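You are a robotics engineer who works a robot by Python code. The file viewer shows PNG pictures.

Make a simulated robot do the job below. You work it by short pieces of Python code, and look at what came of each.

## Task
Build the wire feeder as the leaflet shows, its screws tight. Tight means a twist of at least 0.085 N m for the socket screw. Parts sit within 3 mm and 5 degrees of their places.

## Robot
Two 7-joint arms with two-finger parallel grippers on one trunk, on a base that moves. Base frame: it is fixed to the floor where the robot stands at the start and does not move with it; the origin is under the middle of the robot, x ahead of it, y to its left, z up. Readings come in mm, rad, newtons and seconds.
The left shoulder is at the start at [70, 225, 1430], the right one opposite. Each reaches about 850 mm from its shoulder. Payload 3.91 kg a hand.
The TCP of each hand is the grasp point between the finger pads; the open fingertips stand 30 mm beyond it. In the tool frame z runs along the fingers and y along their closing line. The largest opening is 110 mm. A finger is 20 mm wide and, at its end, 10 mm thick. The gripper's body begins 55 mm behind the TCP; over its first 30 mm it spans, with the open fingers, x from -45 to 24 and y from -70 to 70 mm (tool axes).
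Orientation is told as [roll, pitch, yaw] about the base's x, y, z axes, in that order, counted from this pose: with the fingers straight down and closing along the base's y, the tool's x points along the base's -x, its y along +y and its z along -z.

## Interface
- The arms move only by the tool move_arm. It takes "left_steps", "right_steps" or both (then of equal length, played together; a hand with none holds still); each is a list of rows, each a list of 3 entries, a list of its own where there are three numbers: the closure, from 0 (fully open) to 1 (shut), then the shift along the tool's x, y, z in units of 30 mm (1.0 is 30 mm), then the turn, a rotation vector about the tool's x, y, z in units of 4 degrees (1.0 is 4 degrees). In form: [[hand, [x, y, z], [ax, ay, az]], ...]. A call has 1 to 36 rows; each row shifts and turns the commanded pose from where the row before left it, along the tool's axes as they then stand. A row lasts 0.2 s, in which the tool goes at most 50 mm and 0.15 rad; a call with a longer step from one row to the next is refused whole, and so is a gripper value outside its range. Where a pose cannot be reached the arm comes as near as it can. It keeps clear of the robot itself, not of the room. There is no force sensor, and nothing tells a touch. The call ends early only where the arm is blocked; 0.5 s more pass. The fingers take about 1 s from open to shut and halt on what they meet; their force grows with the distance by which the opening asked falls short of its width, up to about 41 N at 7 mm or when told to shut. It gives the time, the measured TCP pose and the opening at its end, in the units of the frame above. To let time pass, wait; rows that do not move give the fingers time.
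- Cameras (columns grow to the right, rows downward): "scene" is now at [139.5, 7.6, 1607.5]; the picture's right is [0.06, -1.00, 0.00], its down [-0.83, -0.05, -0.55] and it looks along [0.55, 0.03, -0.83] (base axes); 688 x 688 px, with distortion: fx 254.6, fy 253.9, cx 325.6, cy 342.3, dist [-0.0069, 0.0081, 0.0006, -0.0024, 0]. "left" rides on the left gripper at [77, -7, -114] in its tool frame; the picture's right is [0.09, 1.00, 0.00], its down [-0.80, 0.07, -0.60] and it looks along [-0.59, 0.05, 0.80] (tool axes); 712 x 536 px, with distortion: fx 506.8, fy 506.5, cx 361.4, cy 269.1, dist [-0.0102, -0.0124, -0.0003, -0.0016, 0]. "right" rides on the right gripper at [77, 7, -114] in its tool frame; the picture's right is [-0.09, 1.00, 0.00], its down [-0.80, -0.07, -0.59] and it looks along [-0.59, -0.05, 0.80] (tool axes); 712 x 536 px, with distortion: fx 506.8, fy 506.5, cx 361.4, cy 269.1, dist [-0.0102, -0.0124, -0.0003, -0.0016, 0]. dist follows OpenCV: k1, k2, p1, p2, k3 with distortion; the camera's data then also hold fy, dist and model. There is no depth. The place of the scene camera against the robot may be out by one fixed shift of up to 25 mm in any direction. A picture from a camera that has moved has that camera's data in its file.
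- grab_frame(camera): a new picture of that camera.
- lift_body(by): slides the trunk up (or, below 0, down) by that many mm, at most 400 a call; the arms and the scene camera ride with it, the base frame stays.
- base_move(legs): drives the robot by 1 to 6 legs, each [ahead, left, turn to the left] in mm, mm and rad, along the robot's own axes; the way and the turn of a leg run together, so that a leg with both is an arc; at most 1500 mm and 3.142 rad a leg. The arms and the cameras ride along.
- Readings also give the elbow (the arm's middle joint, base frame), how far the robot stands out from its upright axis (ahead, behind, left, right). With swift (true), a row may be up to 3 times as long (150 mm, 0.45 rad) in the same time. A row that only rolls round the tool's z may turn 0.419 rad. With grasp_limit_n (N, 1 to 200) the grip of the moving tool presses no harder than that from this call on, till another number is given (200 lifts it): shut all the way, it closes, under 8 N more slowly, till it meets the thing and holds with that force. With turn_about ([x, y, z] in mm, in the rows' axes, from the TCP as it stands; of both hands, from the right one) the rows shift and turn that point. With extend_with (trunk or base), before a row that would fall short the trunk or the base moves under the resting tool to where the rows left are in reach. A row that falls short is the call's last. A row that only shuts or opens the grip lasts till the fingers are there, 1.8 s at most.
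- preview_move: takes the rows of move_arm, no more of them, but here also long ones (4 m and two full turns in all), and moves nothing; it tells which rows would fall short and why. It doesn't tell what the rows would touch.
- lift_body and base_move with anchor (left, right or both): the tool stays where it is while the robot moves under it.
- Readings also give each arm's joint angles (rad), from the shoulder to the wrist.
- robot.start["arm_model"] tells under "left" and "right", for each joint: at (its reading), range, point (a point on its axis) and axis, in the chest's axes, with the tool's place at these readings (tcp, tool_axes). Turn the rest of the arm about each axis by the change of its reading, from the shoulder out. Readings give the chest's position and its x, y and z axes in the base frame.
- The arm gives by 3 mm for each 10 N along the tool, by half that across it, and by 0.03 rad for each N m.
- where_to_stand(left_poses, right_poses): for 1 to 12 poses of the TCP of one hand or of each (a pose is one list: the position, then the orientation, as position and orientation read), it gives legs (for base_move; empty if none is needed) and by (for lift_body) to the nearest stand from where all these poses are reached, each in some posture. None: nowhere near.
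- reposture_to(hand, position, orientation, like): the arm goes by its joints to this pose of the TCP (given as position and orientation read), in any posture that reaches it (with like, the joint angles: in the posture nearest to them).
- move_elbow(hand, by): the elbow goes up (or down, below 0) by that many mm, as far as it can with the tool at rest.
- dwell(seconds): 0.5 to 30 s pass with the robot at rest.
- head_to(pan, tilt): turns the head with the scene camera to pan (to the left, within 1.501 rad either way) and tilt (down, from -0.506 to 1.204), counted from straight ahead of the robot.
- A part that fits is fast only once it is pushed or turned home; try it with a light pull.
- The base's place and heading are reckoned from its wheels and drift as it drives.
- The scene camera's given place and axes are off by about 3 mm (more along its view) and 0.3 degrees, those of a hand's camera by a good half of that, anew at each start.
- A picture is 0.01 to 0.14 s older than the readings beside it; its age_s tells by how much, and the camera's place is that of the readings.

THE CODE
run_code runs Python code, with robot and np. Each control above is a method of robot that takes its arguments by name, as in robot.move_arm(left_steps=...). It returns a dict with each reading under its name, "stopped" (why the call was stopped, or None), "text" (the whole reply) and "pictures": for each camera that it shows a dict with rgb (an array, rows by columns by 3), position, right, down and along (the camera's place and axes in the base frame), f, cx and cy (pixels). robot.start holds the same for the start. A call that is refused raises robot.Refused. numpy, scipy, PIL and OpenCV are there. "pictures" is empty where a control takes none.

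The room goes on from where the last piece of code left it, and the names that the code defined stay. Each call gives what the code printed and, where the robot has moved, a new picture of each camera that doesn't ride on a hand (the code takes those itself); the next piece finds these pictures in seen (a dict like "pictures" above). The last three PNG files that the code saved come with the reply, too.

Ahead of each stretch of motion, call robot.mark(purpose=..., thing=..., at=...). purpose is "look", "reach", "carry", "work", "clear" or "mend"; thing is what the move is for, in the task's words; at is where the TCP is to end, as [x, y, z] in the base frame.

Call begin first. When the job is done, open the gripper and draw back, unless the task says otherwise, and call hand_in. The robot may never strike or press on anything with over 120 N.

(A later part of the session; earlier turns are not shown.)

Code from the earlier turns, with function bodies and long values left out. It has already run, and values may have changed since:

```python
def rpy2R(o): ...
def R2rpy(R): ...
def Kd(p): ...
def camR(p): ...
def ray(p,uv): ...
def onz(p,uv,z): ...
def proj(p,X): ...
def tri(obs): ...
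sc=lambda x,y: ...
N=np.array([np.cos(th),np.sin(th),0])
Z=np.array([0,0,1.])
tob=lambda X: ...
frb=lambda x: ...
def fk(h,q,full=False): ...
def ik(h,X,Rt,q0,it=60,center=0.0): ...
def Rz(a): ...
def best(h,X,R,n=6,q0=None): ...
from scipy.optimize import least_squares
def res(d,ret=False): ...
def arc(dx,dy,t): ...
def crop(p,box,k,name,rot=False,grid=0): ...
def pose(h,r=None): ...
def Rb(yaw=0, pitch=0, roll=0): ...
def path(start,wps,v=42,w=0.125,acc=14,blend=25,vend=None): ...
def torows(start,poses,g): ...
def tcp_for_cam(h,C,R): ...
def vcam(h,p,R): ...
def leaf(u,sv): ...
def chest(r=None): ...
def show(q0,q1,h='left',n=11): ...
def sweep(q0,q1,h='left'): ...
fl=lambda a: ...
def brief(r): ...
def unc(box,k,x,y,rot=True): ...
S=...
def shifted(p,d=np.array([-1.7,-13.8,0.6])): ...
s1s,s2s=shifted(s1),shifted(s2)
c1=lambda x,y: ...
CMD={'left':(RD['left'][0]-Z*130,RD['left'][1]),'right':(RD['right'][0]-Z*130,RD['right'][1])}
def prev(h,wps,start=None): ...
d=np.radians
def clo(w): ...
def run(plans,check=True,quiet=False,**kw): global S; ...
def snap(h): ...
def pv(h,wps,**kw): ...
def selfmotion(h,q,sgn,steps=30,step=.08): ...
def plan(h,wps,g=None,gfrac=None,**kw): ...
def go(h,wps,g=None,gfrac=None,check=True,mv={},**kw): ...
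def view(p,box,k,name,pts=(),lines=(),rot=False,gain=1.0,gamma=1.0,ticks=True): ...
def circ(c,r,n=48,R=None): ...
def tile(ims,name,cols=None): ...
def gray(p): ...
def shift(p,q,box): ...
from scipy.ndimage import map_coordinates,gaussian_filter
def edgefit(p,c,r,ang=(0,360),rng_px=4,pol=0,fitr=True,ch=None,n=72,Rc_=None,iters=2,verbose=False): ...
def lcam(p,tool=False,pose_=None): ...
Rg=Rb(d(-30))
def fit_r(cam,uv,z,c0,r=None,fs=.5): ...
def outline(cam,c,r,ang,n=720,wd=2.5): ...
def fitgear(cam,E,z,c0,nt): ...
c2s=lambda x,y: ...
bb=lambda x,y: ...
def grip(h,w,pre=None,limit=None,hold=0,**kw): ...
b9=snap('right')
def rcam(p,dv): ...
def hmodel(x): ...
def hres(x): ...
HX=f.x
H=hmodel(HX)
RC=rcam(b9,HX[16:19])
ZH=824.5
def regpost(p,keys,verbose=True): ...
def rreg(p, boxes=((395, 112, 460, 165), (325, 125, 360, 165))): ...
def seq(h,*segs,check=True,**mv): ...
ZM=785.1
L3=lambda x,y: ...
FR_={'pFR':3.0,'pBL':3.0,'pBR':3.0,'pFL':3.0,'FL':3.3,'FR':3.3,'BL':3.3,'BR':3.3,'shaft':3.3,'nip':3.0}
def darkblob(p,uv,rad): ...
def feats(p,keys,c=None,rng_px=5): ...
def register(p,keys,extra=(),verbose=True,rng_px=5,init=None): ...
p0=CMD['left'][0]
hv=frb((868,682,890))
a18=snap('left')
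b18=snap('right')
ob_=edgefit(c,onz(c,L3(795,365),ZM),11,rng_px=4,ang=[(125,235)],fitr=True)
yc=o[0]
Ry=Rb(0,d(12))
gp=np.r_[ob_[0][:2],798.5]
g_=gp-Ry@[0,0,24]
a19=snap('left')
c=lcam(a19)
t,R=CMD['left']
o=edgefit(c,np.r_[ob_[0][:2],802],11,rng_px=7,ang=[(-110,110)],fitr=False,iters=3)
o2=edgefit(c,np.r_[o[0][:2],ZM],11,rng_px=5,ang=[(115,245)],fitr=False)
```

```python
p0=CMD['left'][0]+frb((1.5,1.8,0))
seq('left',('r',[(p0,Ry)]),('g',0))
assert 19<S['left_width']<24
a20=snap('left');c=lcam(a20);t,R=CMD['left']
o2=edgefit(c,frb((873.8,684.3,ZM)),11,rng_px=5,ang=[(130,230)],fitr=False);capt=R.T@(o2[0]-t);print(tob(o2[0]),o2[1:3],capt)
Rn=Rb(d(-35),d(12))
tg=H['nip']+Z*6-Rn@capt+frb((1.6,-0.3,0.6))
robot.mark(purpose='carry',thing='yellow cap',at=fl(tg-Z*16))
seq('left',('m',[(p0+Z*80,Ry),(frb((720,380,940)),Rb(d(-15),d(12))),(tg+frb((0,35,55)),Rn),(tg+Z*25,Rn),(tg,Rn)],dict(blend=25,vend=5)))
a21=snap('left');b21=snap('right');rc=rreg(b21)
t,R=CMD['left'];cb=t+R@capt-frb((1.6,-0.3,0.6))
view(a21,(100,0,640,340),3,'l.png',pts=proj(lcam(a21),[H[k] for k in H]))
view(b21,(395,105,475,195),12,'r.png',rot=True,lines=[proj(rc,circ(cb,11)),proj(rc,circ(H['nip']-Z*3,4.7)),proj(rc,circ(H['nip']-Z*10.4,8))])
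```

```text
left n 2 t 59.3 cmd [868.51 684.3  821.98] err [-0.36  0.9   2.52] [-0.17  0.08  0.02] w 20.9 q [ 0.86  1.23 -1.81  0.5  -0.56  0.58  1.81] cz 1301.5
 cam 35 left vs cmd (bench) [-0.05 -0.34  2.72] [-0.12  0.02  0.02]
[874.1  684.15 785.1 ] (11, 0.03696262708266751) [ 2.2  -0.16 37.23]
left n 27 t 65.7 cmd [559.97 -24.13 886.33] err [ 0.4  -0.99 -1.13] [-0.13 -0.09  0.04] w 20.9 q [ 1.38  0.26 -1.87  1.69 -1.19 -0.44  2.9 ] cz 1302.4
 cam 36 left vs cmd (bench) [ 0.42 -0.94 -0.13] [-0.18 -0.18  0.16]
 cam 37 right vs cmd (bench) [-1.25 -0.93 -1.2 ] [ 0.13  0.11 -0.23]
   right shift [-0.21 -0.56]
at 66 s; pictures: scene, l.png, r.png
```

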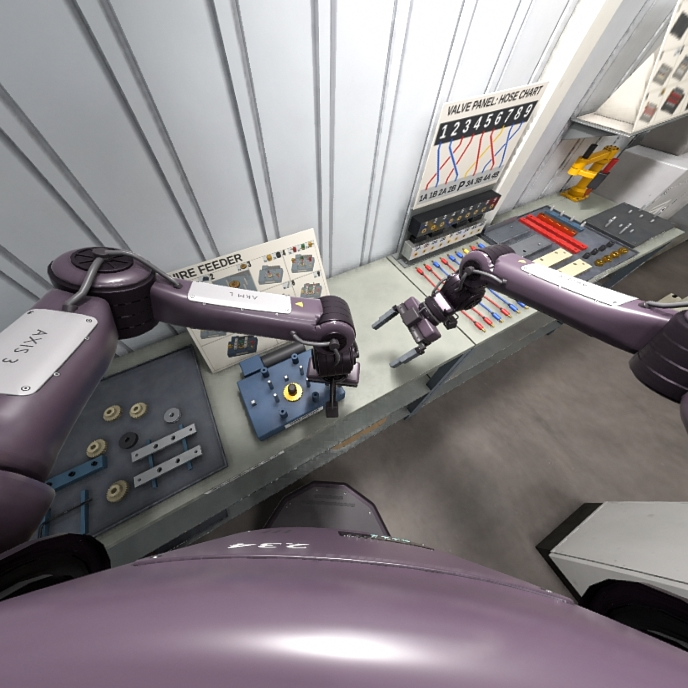

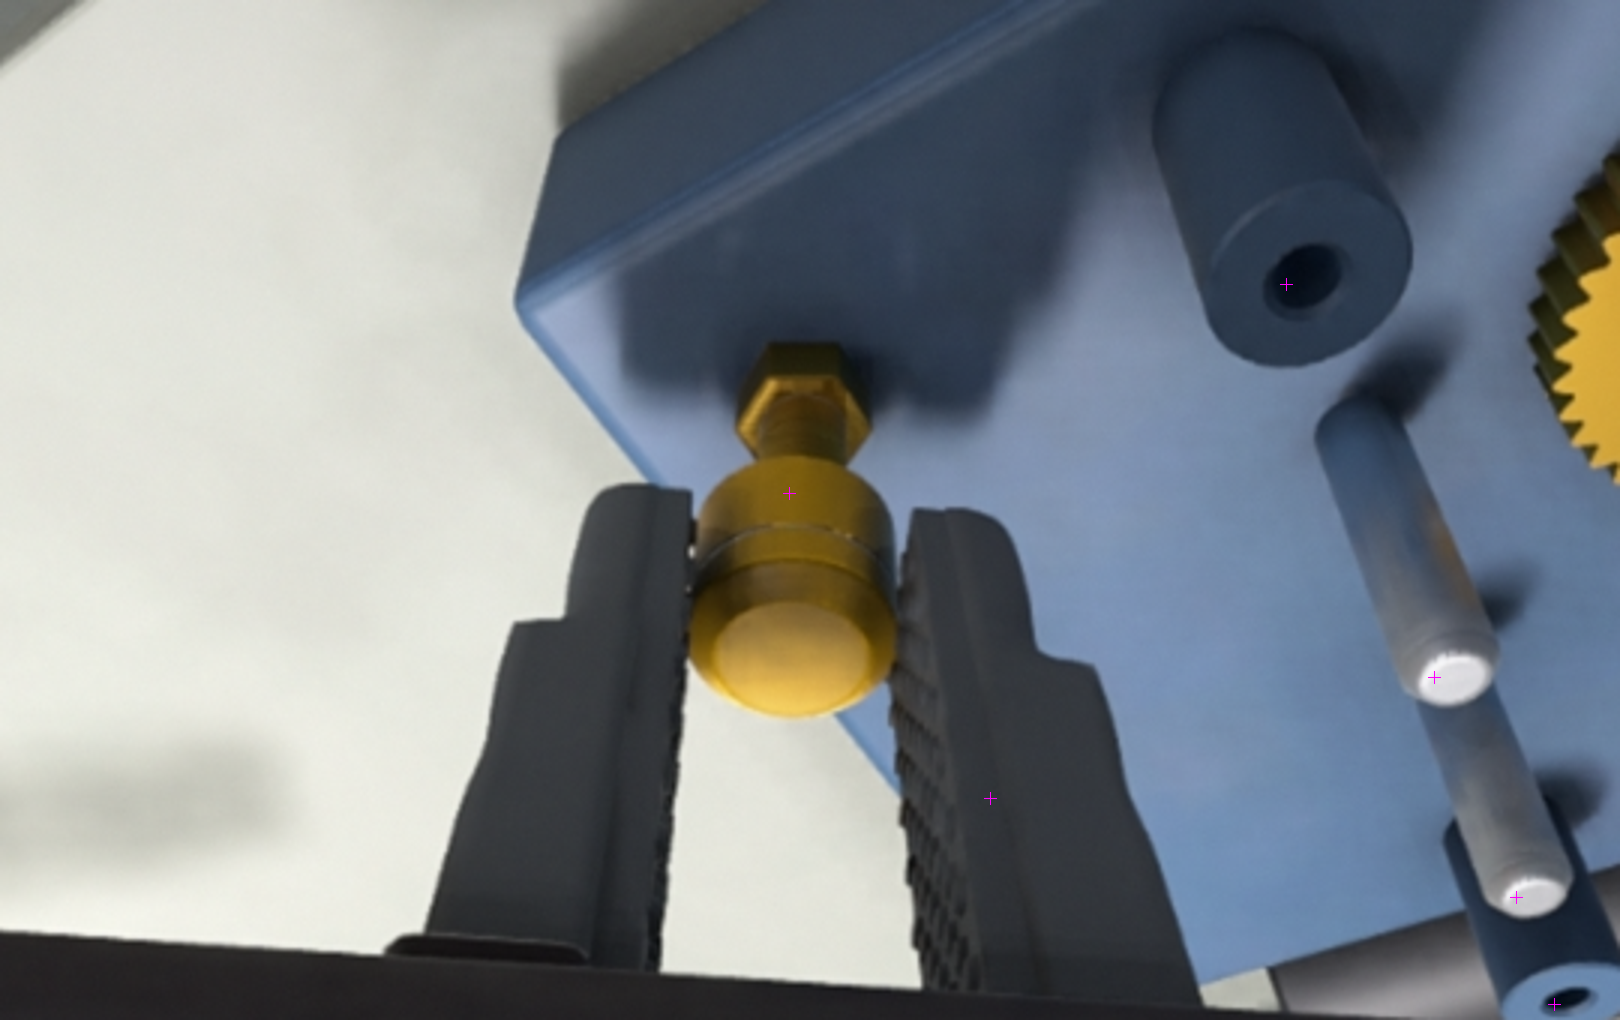

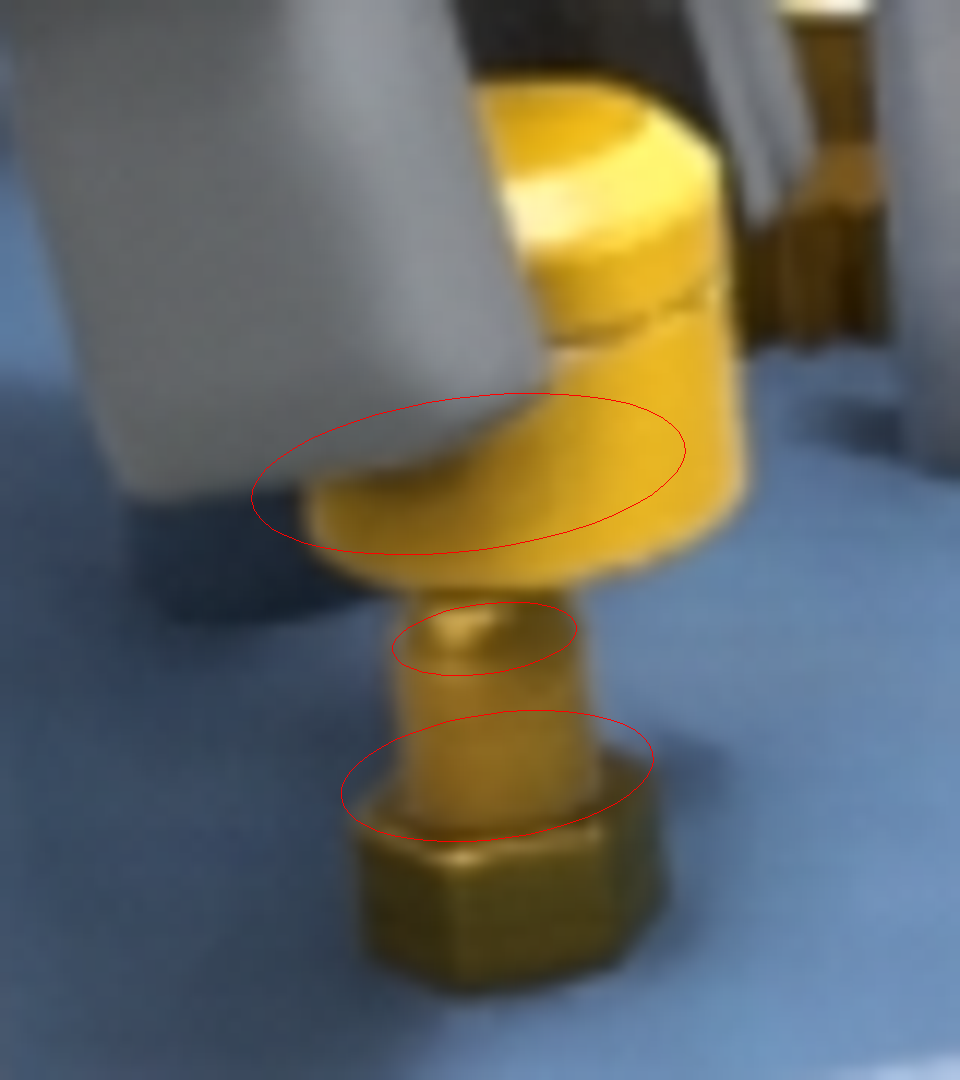

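```python
def edgepts(cam,c,r,ang,rng_px=3,**kw): return edgefit(cam,c,r,ang=ang,rng_px=rng_px,fitr=False,**kw)[3]
def fit3d(obs,c0,r):
    """obs: list of (cam, edge pixels); fit the 3-D centre of a horizontal circle"""
    def fn(x):
        out=[]
        for cam,E,dz,rr in obs:
            pp=proj(cam,circ(x+Z*dz,rr,n=360));out.append(np.min(np.linalg.norm(E[:,None]-pp[None],axis=2),1))
        return np.concatenate(out)
    f=least_squares(fn,c0,loss='soft_l1',f_scale=.4,diff_step=None,x_scale=1,method='trf',jac='3-point');return f.x,np.median(f.fun)
ta,Ra=register(a21,['pFR','FR','BR'],init=frb((-1,-1,-1)),rng_px=6);c=a21['cam']
c0=H['nip']+frb((2.6,0,4))
E1=edgefit(c,ta+Ra@capt,11,ang=[(95,195)],rng_px=5,fitr=False)[3]
E2=edgefit(rc,c0,11,ang=[(-175,-15)],rng_px=3,fitr=False)[3]
cb,e=fit3d([(c,E1,0,11),(rc,E2,0,11)],c0,11);print('cap bottom',tob(cb),e,'nip',tob(H['nip']),Ra.T@(cb-ta))
tile([view(a21,(320,100,410,190),10,None,pts=E1,lines=[proj(c,circ(cb,11)),proj(c,circ(np.r_[H['nip'][:2],831.7],4.7))],gamma=.7),view(b21,(395,105,475,195),10,None,rot=True,pts=E2,lines=[proj(rc,circ(cb,11)),proj(rc,circ(np.r_[H['nip'][:2],831.7],4.7))])],'l.png')
```

```text
reg 36 offset [ 0.39 -1.7  -1.18] rot [-0.01 -0.02  0.01] res [-0.02  0.29 -0.08 -1.69  0.13  0.54]
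cap bottom [565.33 -29.42 847.37] 0.15147589291682634 nip [562.86 -27.17 842.85] [ 1.86 -0.09 38.22]
at 66 s; pictures: l.png
```

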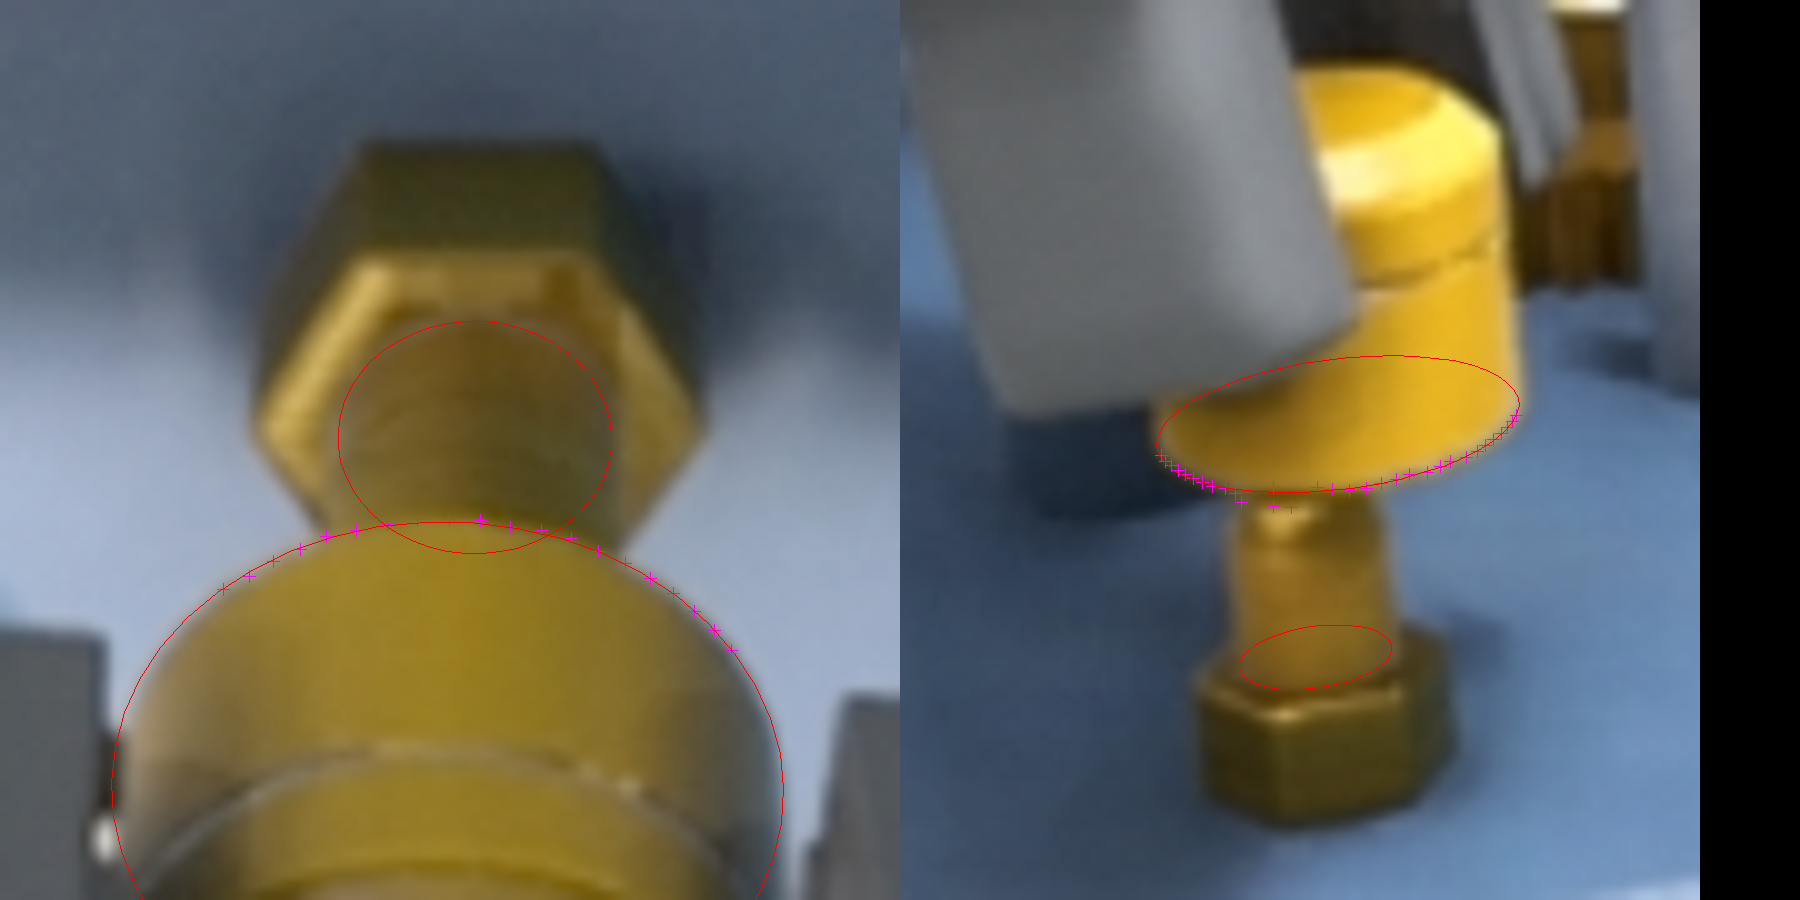

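```python
p0=CMD['left'][0]+frb((-2.6,2.5,0));z0=p0[2]
go('left',[(p0-Z*1,Rn),(p0-Z*13,Rn)],v=6,acc=4,vend=3,blend=1)
a22=snap('left');b22=snap('right');rc=rreg(b22,boxes=((325,125,360,165),(455,120,490,200)))
ta2,Ra2=register(a22,['pFR','FR'],init=frb((.4,-1.7,0)),rng_px=6)
cb2=ta2+Ra2@(Ra.T@(cb-ta));print('cap bottom',tob(cb2),shift(a21,a22,(335,160,395,235)))
ims=[view(b22,(395,105,475,195),9,None,rot=True,lines=[proj(rc,circ(cb2,11))])]
if cb2[2]<837.5:
    robot.mark(purpose='work',thing='yellow cap',at=fl(p0-Z*15.7))
    go('left',[(p0-Z*21.7,Rn)],v=4,acc=3,vend=2)
    a23=snap('left');b23=snap('right');rc=rreg(b23,boxes=((325,125,360,165),(455,120,490,200)))
    ta3,Ra3=register(a23,['pFR','FR'],init=frb((.4,-1.7,5)),rng_px=6)
    cb3=ta3+Ra3@(Ra.T@(cb-ta));print('cap bottom',tob(cb3),shift(a21,a23,(335,160,395,235)))
    ims.append(view(b23,(395,105,475,195),9,None,rot=True,lines=[proj(rc,circ(cb3,11))]))
tile(ims,'r.png')
```

```text
left n 4 t 66.7 cmd [557.37 -21.63 873.33] err [ 1.03 -1.41  2.87] [-0.27 -0.2   0.2 ] w 20.9 q [ 1.35  0.26 -1.88  1.68 -1.17 -0.46  2.89] cz 1302.4
 cam 38 left vs cmd (bench) [-1.39 -0.08  2.67] [-0.34 -0.27  0.14]
 cam 39 right vs cmd (bench) [-1.15 -1.21 -1.4 ] [ 0.15  0.12 -0.23]
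Traceback (most recent call last):
  File "code54", line 4, in <module>
    a22=snap('left');b22=snap('right');rc=rreg(b22,boxes=((325,125,360,165),(455,120,490,200)))
                                          ~~~~^^^^^^^^^^^^^^^^^^^^^^^^^^^^^^^^^^^^^^^^^^^^^^^^^
  File "code39", line 15, in rreg
    c=dict(RC);c['rgb']=p['rgb'];sh=np.mean([shift(b9,p,b)[0] for b in boxes],0)
                                             ~~~~~^^^^^^^^
  File "code27", line 6, in shift
    cc,M=cv2.findTransformECC(a,b,M,cv2.MOTION_TRANSLATION,(3,100,1e-5),None,3);return M[:,2],cc
         ~~~~~~~~~~~~~~~~~~~~^^^^^^^^^^^^^^^^^^^^^^^^^^^^^^^^^^^^^^^^^^^^^^^^^^
cv2.error: OpenCV(4.12.0) /io/opencv/modules/video/src/ecc.cpp:589: error: (-7:Iterations do not converge) The algorithm stopped before its convergence. The correlation is going to be minimized. Images may be uncorrelated or non-overlapped in function 'findTransformECC'
at 67 s; pictures: scene
```

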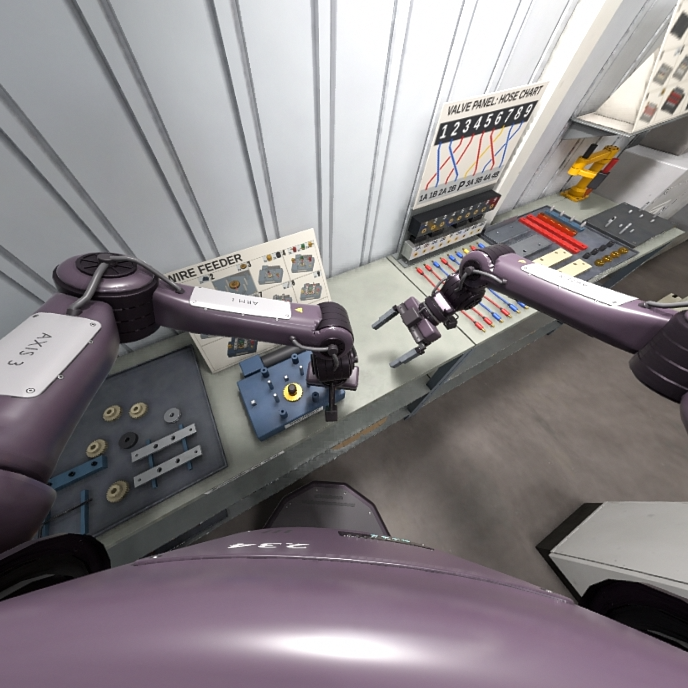

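```python
def rreg(p,boxes=((445,8,490,100),(168,70,232,182)),verbose=False):
    c=dict(RC);c['rgb']=p['rgb'];shs=[shift(b9,p,b)[0] for b in boxes];sh=.62*shs[0]+.38*shs[1]
    c['cx']=RC['cx']+sh[0];c['cy']=RC['cy']+sh[1]
    if verbose:print('   right shift',shs)
    return c
rreg(b21,verbose=True);rc=rreg(b22,verbose=True)
ta2,Ra2=register(a22,['pFR','FR'],init=frb((.4,-1.7,2)),rng_px=6)
cb2=ta2+Ra2@(Ra.T@(cb-ta));print('cap bottom',tob(cb2),shift(a21,a22,(335,160,395,235)))
tile([view(a22,(320,100,410,250),6,None,gamma=.7),view(b22,(395,105,475,195),10,None,rot=True,lines=[proj(rc,circ(cb2,11))])],'r.png')
```

```text
right shift [array([-0.47, -0.04], dtype=float32), array([-0.63, -0.18], dtype=float32)]
   right shift [array([-0.23,  0.39], dtype=float32), array([-0.17,  0.19], dtype=float32)]
  reg 38 offset [ 1.26 -1.41 -0.06] rot [-0.   -0.    0.02] res [-0.16  0.17  0.35 -0.17]
cap bottom [563.6  -26.63 835.49] (array([-0.19, -0.49], dtype=float32), 0.973908761347959)
at 67 s; pictures: r.png
```

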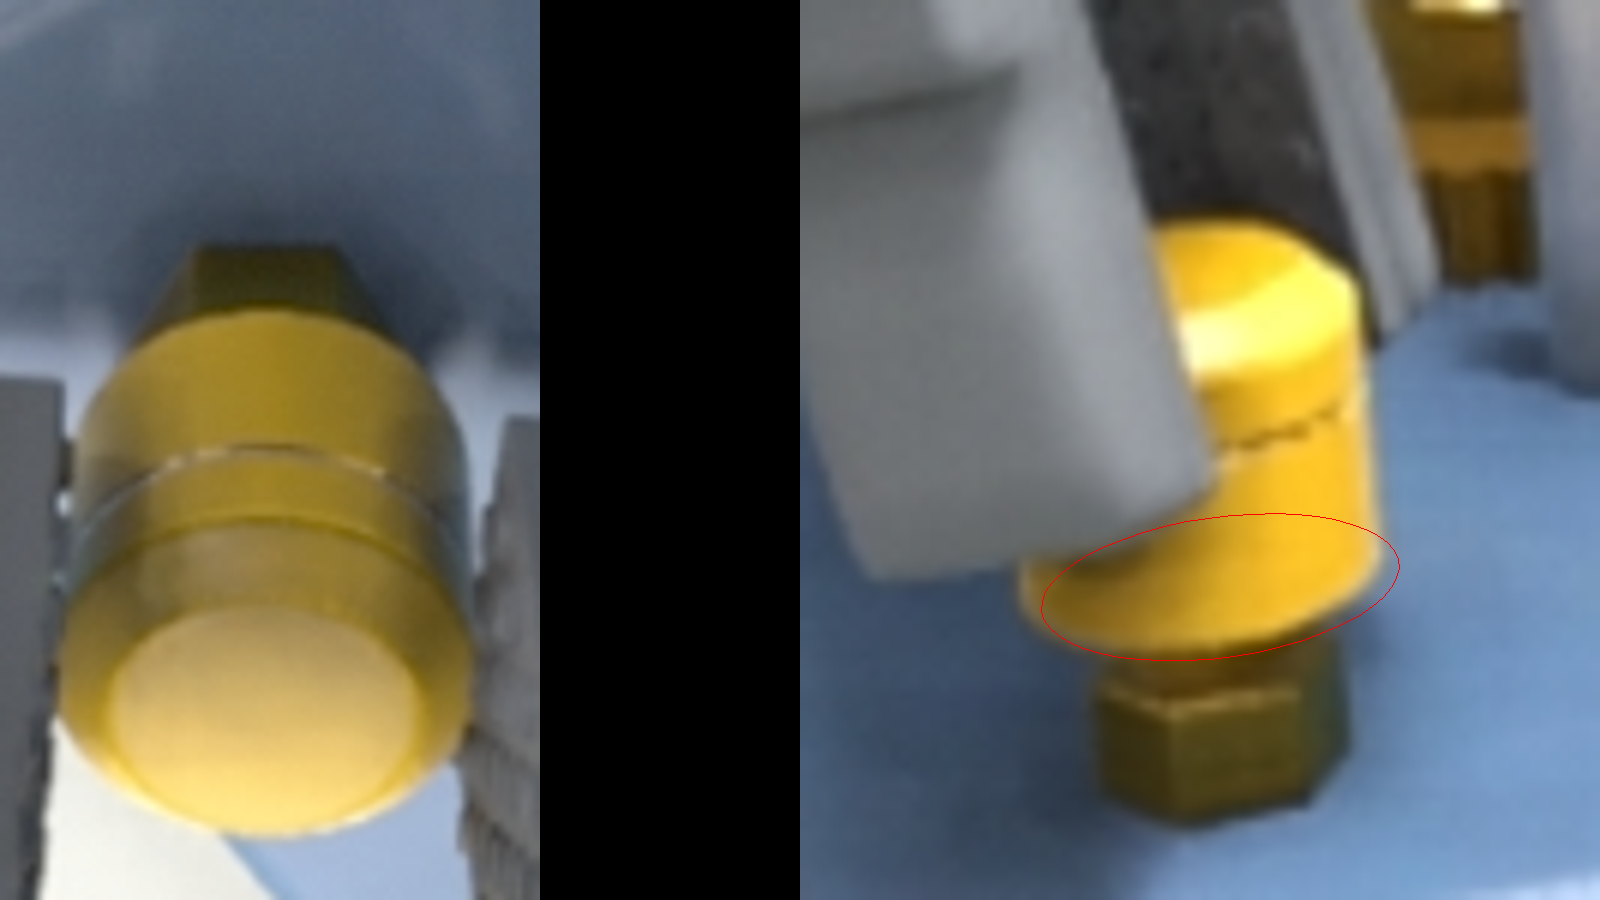

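```python
robot.mark(purpose='work',thing='yellow cap',at=fl(p0-Z*15.7))
go('left',[(p0-Z*21.7,Rn)],v=4,acc=3,vend=2)
a23=snap('left');b23=snap('right');rc=rreg(b23,verbose=True)
def rz(b,c0,r=11,ang=[(-150,-15)]):
    rc=rreg(b);E=edgefit(rc,c0,r,ang=ang,rng_px=3,fitr=False)[3]
    def fn(x):
        pp=proj(rc,circ(c0+N*x[0]+Z*x[1],r,n=720));return np.min(np.linalg.norm(E[:,None]-pp[None],axis=2),1)
    f=least_squares(fn,[0,0],loss='soft_l1',f_scale=.4,jac='3-point');return tob(c0+N*f.x[0]+Z*f.x[1]),np.median(f.fun)
print(rz(b22,frb((562.7,-26.8,836))),rz(b23,frb((562.7,-26.8,832.5))))
tile([view(a23,(320,100,410,250),6,None,gamma=.7),view(b23,(395,105,475,195),10,None,rot=True)],'r.png')
```

```text
left n 3 t 67.4 cmd [557.37 -21.63 864.63] err [ 0.17 -1.39  6.47] [-0.45 -0.35  0.13] w 20.9 q [ 1.34  0.26 -1.89  1.67 -1.15 -0.47  2.88] cz 1304.2
 cam 40 left vs cmd (bench) [ 0.13 -1.15  6.17] [-0.54 -0.42  0.03]
 cam 41 right vs cmd (bench) [-1.05 -2.13 -1.1 ] [ 0.11  0.06 -0.22]
   right shift [array([-1.26, -0.63], dtype=float32), array([-1.15, -0.79], dtype=float32)]
(array([562.28, -26.8 , 836.42]), np.float64(0.09675331745253393)) (array([562.53, -26.8 , 831.81]), np.float64(0.11117839676871058))
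at 67 s; pictures: scene, r.png
```

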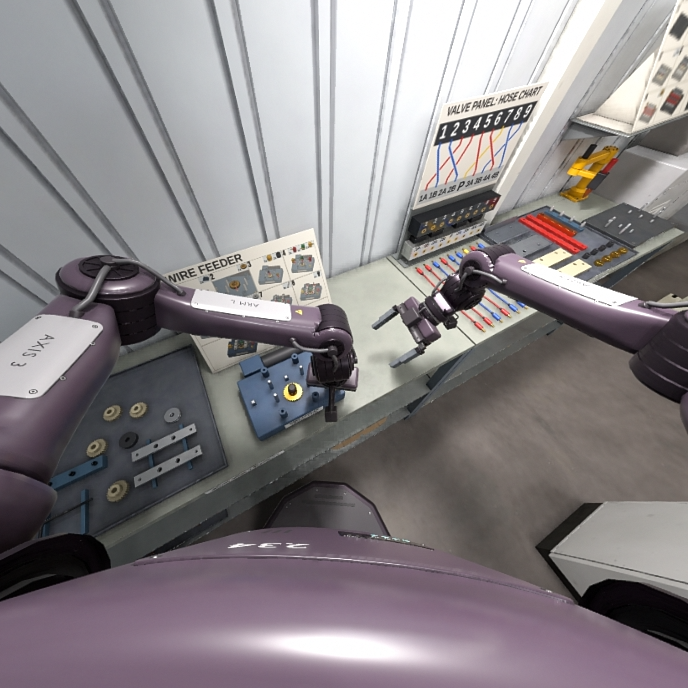

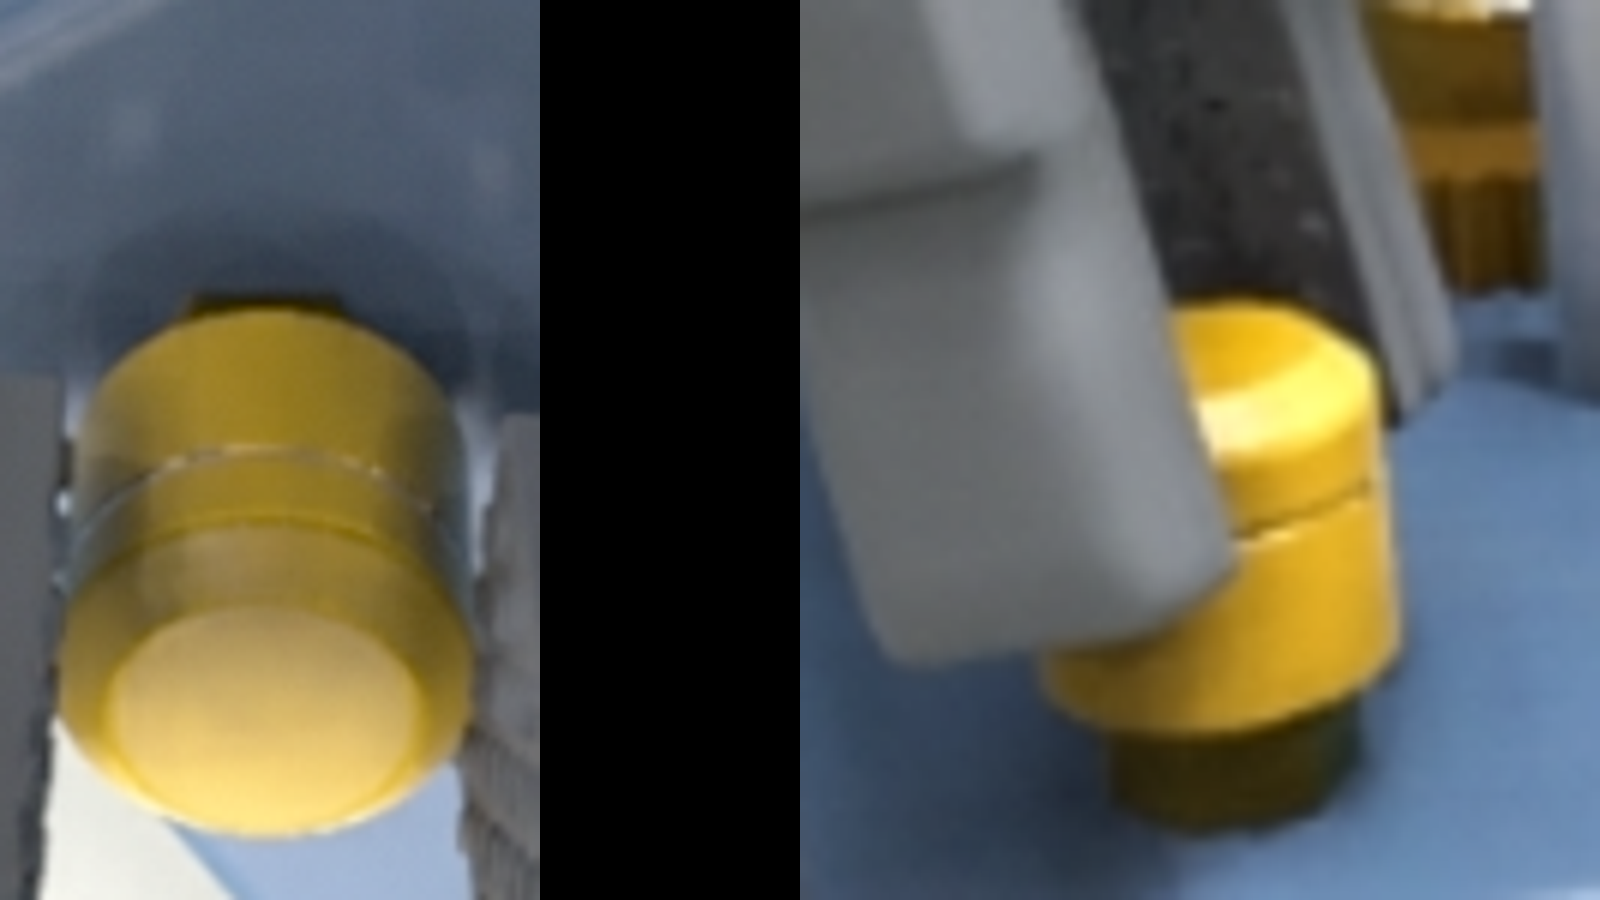

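```python
go('left',[(p0-Z*14.0,Rn)],v=5,acc=4,vend=3)
b24=snap('right');o=rz(b24,frb((562.7,-26.8,832.5)));print(o)
for nm,a,b in(('red',(170,1103),(226,1131)),('yel',(127,963),(146,1014)),('green',(245,937),(300,940))):
    A=tob(onz(s1s,c1(*a),830));Bq=tob(onz(s1s,c1(*b),817));print(nm,A,Bq,np.degrees(np.arctan2(Bq[1]-A[1],Bq[0]-A[0])))
assert o[0][2]<832.5
p0=CMD['left'][0]
robot.mark(purpose='clear',thing='yellow cap',at=fl(p0+Z*60))
seq('left',('r',[(p0-Z*1,Rn)]),('g',44))
hv=frb((722,681,905));Rr=Rb(d(35))
robot.mark(purpose='reach',thing='red guide',at=fl(frb((722,681,840))))
seq('left',('m',[(p0+Z*45,Rn),(frb((590,80,945)),Rb(d(-35),d(5))),(frb((670,400,940)),Rb(d(0))),(frb((715,640,920)),Rr),(hv,Rr)],dict(blend=35)))
a24=snap('left')
view(a24,(100,0,640,340),3,'l.png')
```

```text
left n 3 t 68.2 cmd [557.37 -21.63 872.33] err [ 1.63 -1.63 -1.03] [-0.29 -0.12  0.13] w 20.9 q [ 1.35  0.26 -1.88  1.68 -1.16 -0.47  2.88] cz 1303.4
 cam 42 right vs cmd (bench) [-1.14 -2.79 -1.8 ] [ 0.23  0.13 -0.26]
(array([562.82, -26.8 , 831.7 ]), np.float64(0.08699848298541513))
red [705.92 676.77 830.  ] [682.59 659.31 817.  ] -143.19874156083213
yel [800.49 700.22 830.  ] [771.61 699.41 817.  ] -178.3944956298834
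green [785.4  641.45 830.  ] [776.45 621.96 817.  ] -114.66122647023481
left n 2 t 69.2 cmd [557.37 -21.63 871.33] err [ 0.98  1.21 -0.43] [-0.01  0.18 -0.03] w 43.6 q [ 1.34  0.27 -1.88  1.67 -1.16 -0.46  2.88] cz 1303.1
left n 22 t 74.6 cmd [722. 681. 905.] err [-1.28 -1.49  1.4 ] [ 0.08  0.19 -0.34] w 43.6 q [ 1.47  1.84 -1.98  1.28 -1.09  0.17  2.19] cz 1298.6
 cam 43 left vs cmd (bench) [-1.69  0.6   0.1 ] [ 0.18  0.19 -0.26]
at 75 s; pictures: scene, l.png
```

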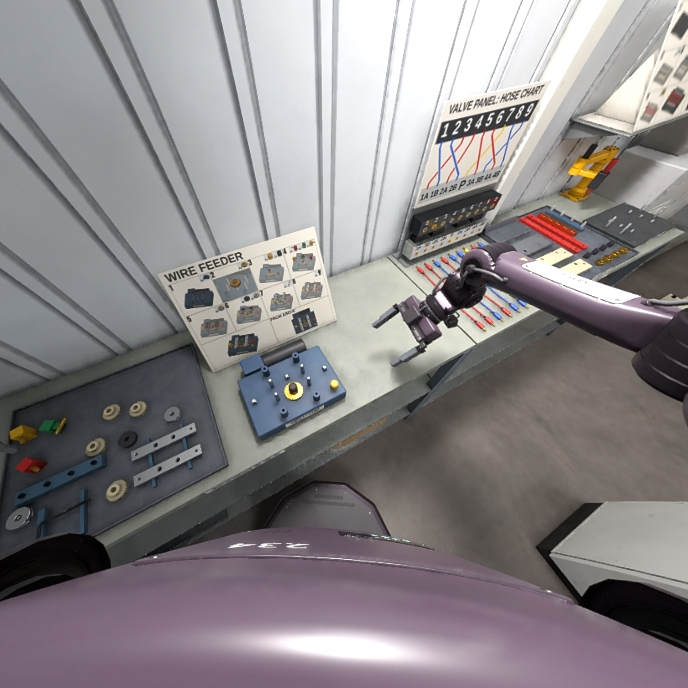

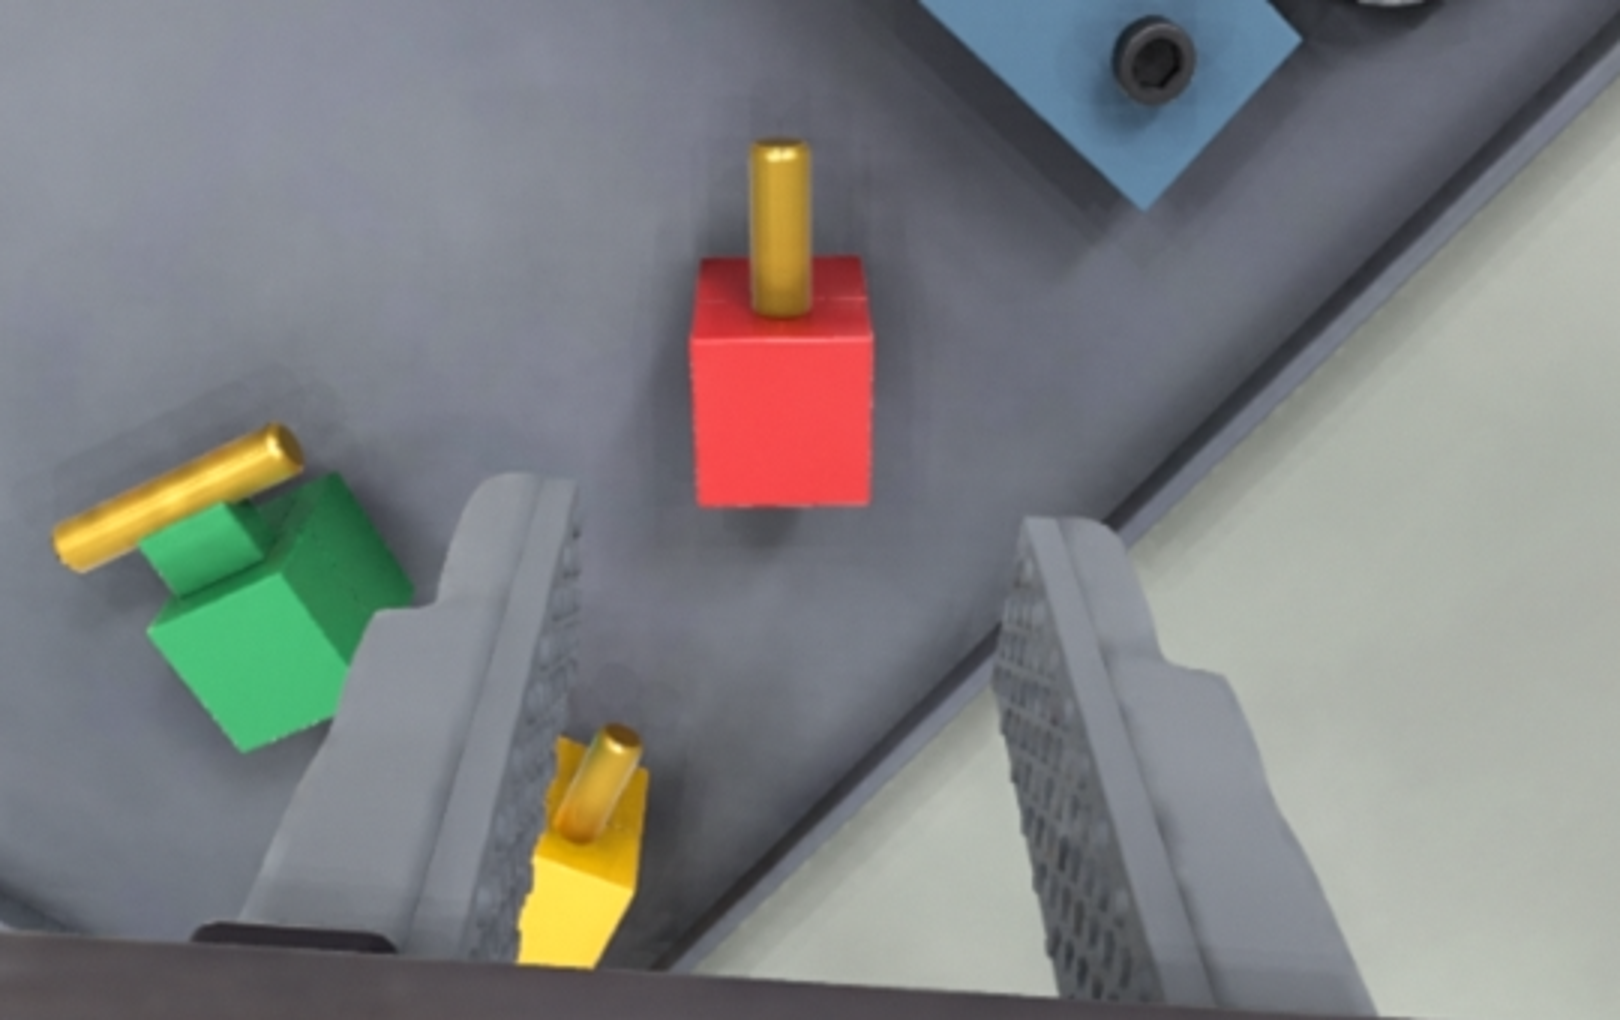

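```python
def blockpts(x,w,hh,zb=ZM):
    # x: n,u,front heading; corners: 0 front-left(+),1 front-right,2 back-right,3 back-left; top then bottom
    loc=np.array([[1,1],[1,-1],[-1,-1],[-1,1]])*w/2
    q=loc@Rz(x[2])[:2,:2].T+x[:2]
    return np.array([frb((a,b,z)) for z in(zb+hh,zb) for a,b in q])
def fitblock(cam,obs,x0,w=None,hh=None,zb=ZM):
    def fn(x):
        Pt=blockpts(x,w or x[3],hh or x[4],zb);return np.concatenate([proj(cam,Pt[i])[0]-uv for i,uv in obs.items()])
    f=least_squares(fn,list(x0)+[24,45]);return f.x,f.fun
c=lcam(a24)
o={0:L3(692,339),1:L3(873,338),2:L3(869,505),3:L3(699,506),4:L3(702,259),5:L3(859,257)}
xr,e=fitblock(c,o,(722,681,d(-143)));print(xr,np.degrees(xr[2]),e)
o={0:L3(148,631),1:L3(275,566),3:L3(245,751),5:L3(335,473),6:L3(414,592)}
xg,e=fitblock(c,o,(801,645,d(-115)));print(xg,np.degrees(xg[2]),e)
o={0:L3(535,850),1:L3(634,892),4:L3(558,738),5:L3(649,770)}
xy_,e=fitblock(c,o,(816,704,d(-178)));print(xy_,np.degrees(xy_[2]),e)
print(tob(onz(c,L3(1156,67),812)))
view(a24,(460,0,510,45),20,'l.png',gamma=.6)
```

```text
[725.71 682.48  -2.43  23.77  35.32] -139.37000935964207 [-0.32  0.18 -0.35 -0.09 -0.24 -0.12  0.07  0.08  0.25 -0.1   0.68  0.04]
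[806.38 646.58  -2.    24.07  33.44] -114.53300275139075 [-0.57 -0.23  0.81  0.73  0.23 -0.26 -0.84 -0.01  0.32 -0.3 ]
[815.82 709.5   -2.91  17.98  34.55] -166.8345884039694 [-0.33  0.64  0.02 -0.7   0.36 -0.67 -0.03  0.73]
[662.74 690.22 812.  ]
at 75 s; pictures: l.png
```

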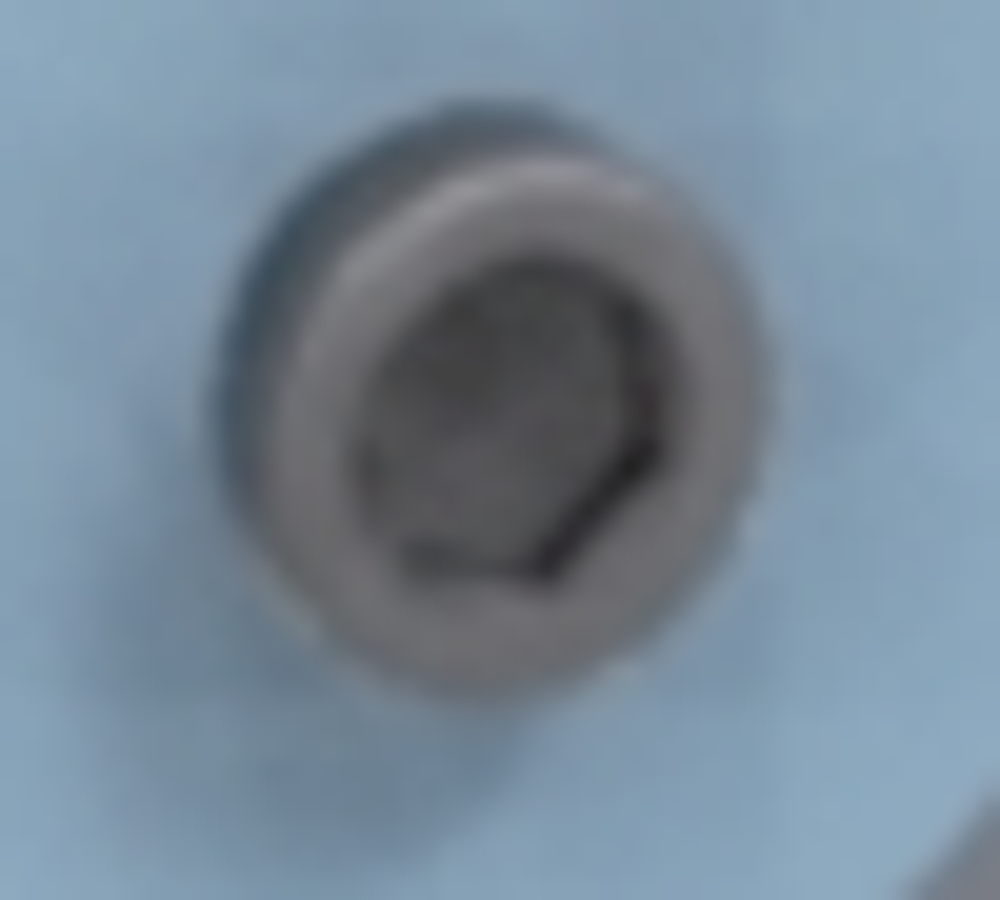

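```python
def lineedges(cam,A,Bp,n=14,rng_px=4,tr=(.15,.85)):
    img=gaussian_filter(cam['rgb'].astype(float),(0.6,0.6,0));ts=np.linspace(*tr,n)
    uv=proj(cam,A+ts[:,None]*(Bp-A));dv=uv[-1]-uv[0];nn=np.array([-dv[1],dv[0]])/np.linalg.norm(dv)
    t=np.arange(-rng_px,rng_px+.01,.125);E=[]
    for u0 in uv:
        xy=u0+t[:,None]*nn
        pr=np.stack([map_coordinates(img[...,k],[xy[:,1],xy[:,0]],order=3,prefilter=False,mode='nearest') for k in range(3)],1)
        g=np.linalg.norm(np.gradient(pr,axis=0),axis=1);E.append(u0+t[np.argmax(g[2:-2])+2]*nn)
    return np.array(E)
def ldist(cam,A,Bp,E):
    a,b=proj(cam,[A+.15*(Bp-A),A+.85*(Bp-A)]);dv=(b-a)/np.linalg.norm(b-a);return (E-a)@np.array([-dv[1],dv[0]])
def refblock(cam,x,edges,zb=ZM,w=24,hh=35,rng_px=7,fitz=False):
    x=np.r_[x[:3],zb]
    for it in range(3):
        Pt=blockpts(x,w,hh,x[3]);Es=[lineedges(cam,Pt[i],Pt[j],rng_px=rng_px if it==0 else 3) for i,j in edges]
        def fn(y):
            Pt=blockpts(y,w,hh,y[3]);return np.r_[np.concatenate([ldist(cam,Pt[i],Pt[j],E) for (i,j),E in zip(edges,Es)]),(y[3]-zb)*(1 if fitz else 100)]
        f=least_squares(fn,x,loss='soft_l1',f_scale=.4);x=f.x
    return x,np.median(np.abs(f.fun)),np.vstack(Es)
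def wire(cam,Pt): return [proj(cam,Pt[[0,1,2,3,0]]),proj(cam,Pt[[4,5,6,7,4]])]
Rr=Rb(xr[2]+np.pi);g_=frb((xr[0],xr[1],832))
seq('left',('s',38),('m',[(g_+Z*35,Rr),(g_,Rr)],dict(v=25,acc=10,vend=4,blend=10)))
a25=snap('left');c=lcam(a25);t,R=CMD['left']
x,e,E=refblock(c,xr,[(0,1),(1,2),(2,3),(3,0),(4,5)]);print(x,np.degrees(x[2]),e,R.T@(frb((x[0],x[1],ZM))-t))
view(a25,(220,60,520,330),4,'l.png',pts=E,lines=wire(c,blockpts(x,24,35)))
```

```text
left n 7 t 76.4 cmd [725.71 682.48 832.  ] err [ 0.15 -0.06 -0.2 ] [-0.22  0.26 -0.29] w 38.0 q [ 1.34  1.64 -2.25  1.15 -0.72  0.35  2.48] cz 1301.0
 cam 44 left vs cmd (bench) [-1.03  0.21  0.4 ] [-0.24  0.16 -0.2 ]
[725.59 682.31  -2.43 785.1 ] -139.40998989250568 0.12900951411767583 [ 0.2  -0.04 46.9 ]
at 76 s; pictures: scene, l.png
```

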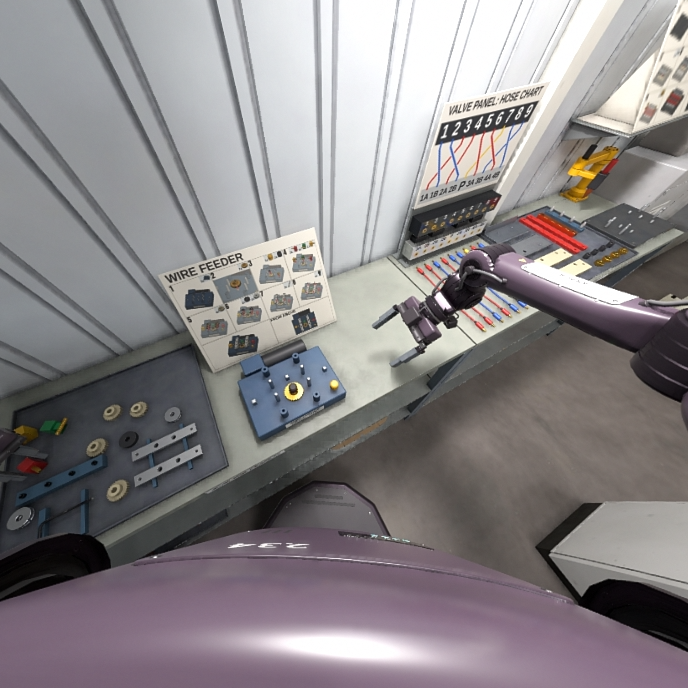

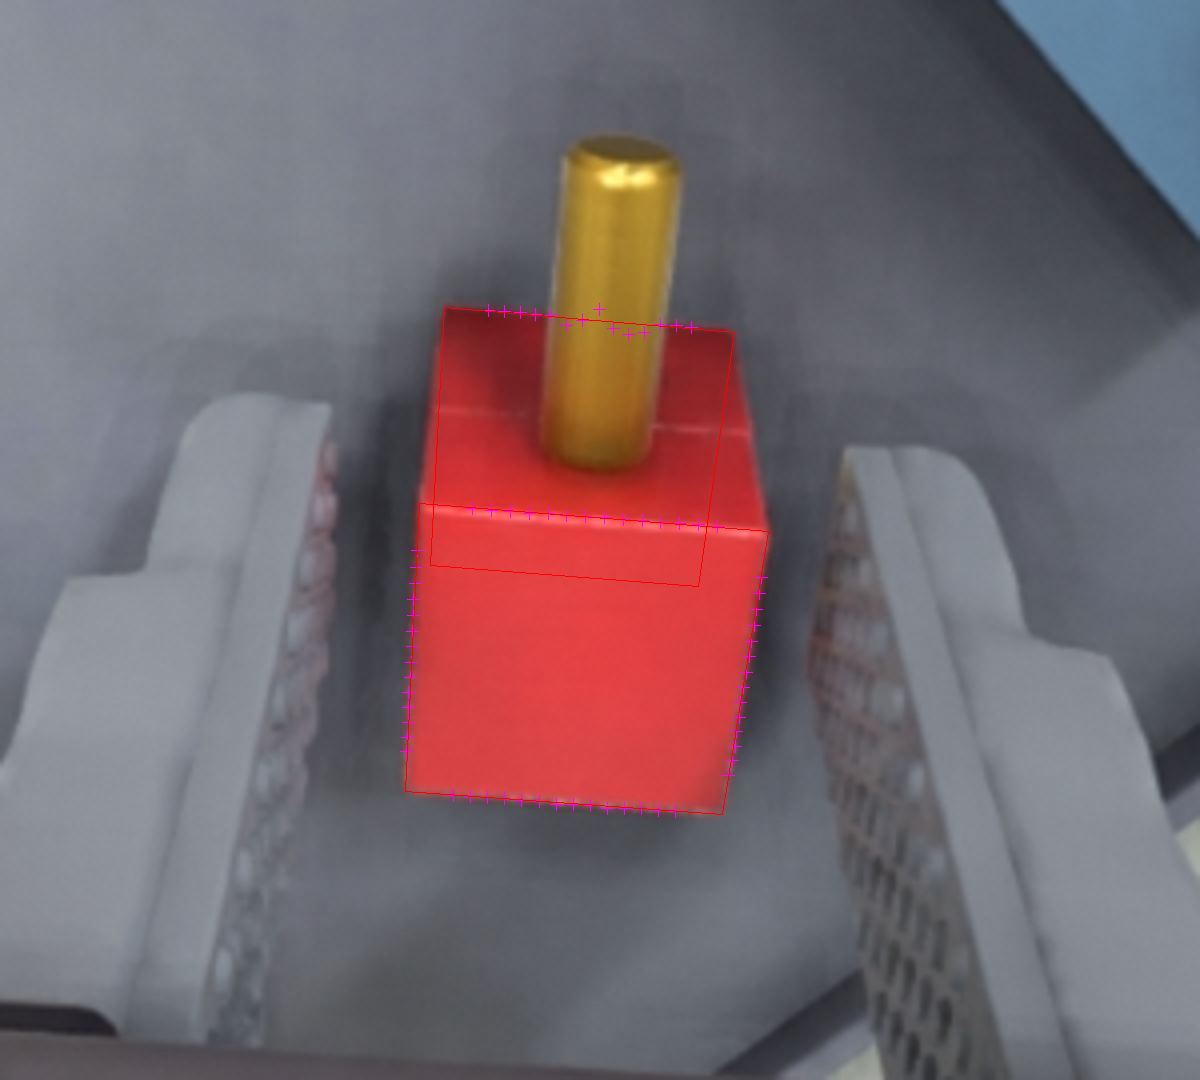

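```python
YH=HX[2]
H['ycap']=frb((562.7,-26.8,851.7));FR_['ycap']=7.5
H['bcap']=np.r_[H['shaft'][:2],863.7];FR_['bcap']=7.5
p0=CMD['left'][0]
seq('left',('g',0));assert 21<S['left_width']<26
a26=snap('left');c=lcam(a26);t,R=CMD['left']
x,e,E=refblock(c,x,[(0,1),(2,3),(4,5),(1,2),(3,0)],rng_px=3);bt=R.T@(frb((x[0],x[1],ZM))-t);print(bt,np.degrees(x[2]),e)
Rq=Rb(YH-np.pi/2)
tg=H['pegR']+Z*6-Rq@bt+frb((0.3,1.0,0.8))
robot.mark(purpose='carry',thing='red guide',at=fl(tg-Z*23.5))
seq('left',('m',[(p0+Z*70,Rr),(frb((670,380,945)),Rb(d(-25))),(tg+frb((0,55,50)),Rq),(tg+Z*28,Rq),(tg,Rq)],dict(blend=25,vend=5)))
a27=snap('left');b27=snap('right');rc=rreg(b27,verbose=True)
t,R=CMD['left'];bb_=tob(t+R@bt);xb=np.r_[bb_[:2],YH+np.pi/2,bb_[2]]
view(a27,(100,0,640,340),3,'l.png',pts=proj(lcam(a27),[H[k] for k in H]))
view(b27,(320,115,420,245),8,'r.png',rot=True,lines=wire(rc,blockpts(xb,24,35,xb[3]))+wire(rc,blockpts(np.r_[tob(H['pegR'])[:2],YH],10,17.5,ZH)))
```

```text
left n 1 t 77.2 cmd [725.71 682.48 832.  ] err [ 0.08 -0.19 -0.4 ] [-0.18  0.3   0.11] w 23.3 q [ 1.34  1.64 -2.25  1.15 -0.72  0.35  2.48] cz 1301.0
 cam 45 left vs cmd (bench) [-0.3  -0.38  0.7 ] [-0.21  0.14  0.2 ]
[-0.38  0.05 46.9 ] -138.75273918656367 0.3664043712642206
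left n 28 t 83.8 cmd [620.91 -27.74 895.64] err [ 1.01 -1.04  0.96] [ 0.12 -0.11  0.11] w 23.2 q [ 1.5   0.23 -1.94  1.43 -1.18 -0.02  1.76] cz 1301.6
 cam 46 left vs cmd (bench) [ 0.57 -1.43  2.86] [ 0.07 -0.06  0.06]
 cam 47 right vs cmd (bench) [-0.46 -1.08 -0.8 ] [ 0.1   0.16 -0.31]
   right shift [array([-0.73,  0.11], dtype=float32), array([-0.54, -0.01], dtype=float32)]
at 84 s; pictures: scene, l.png, r.png
```

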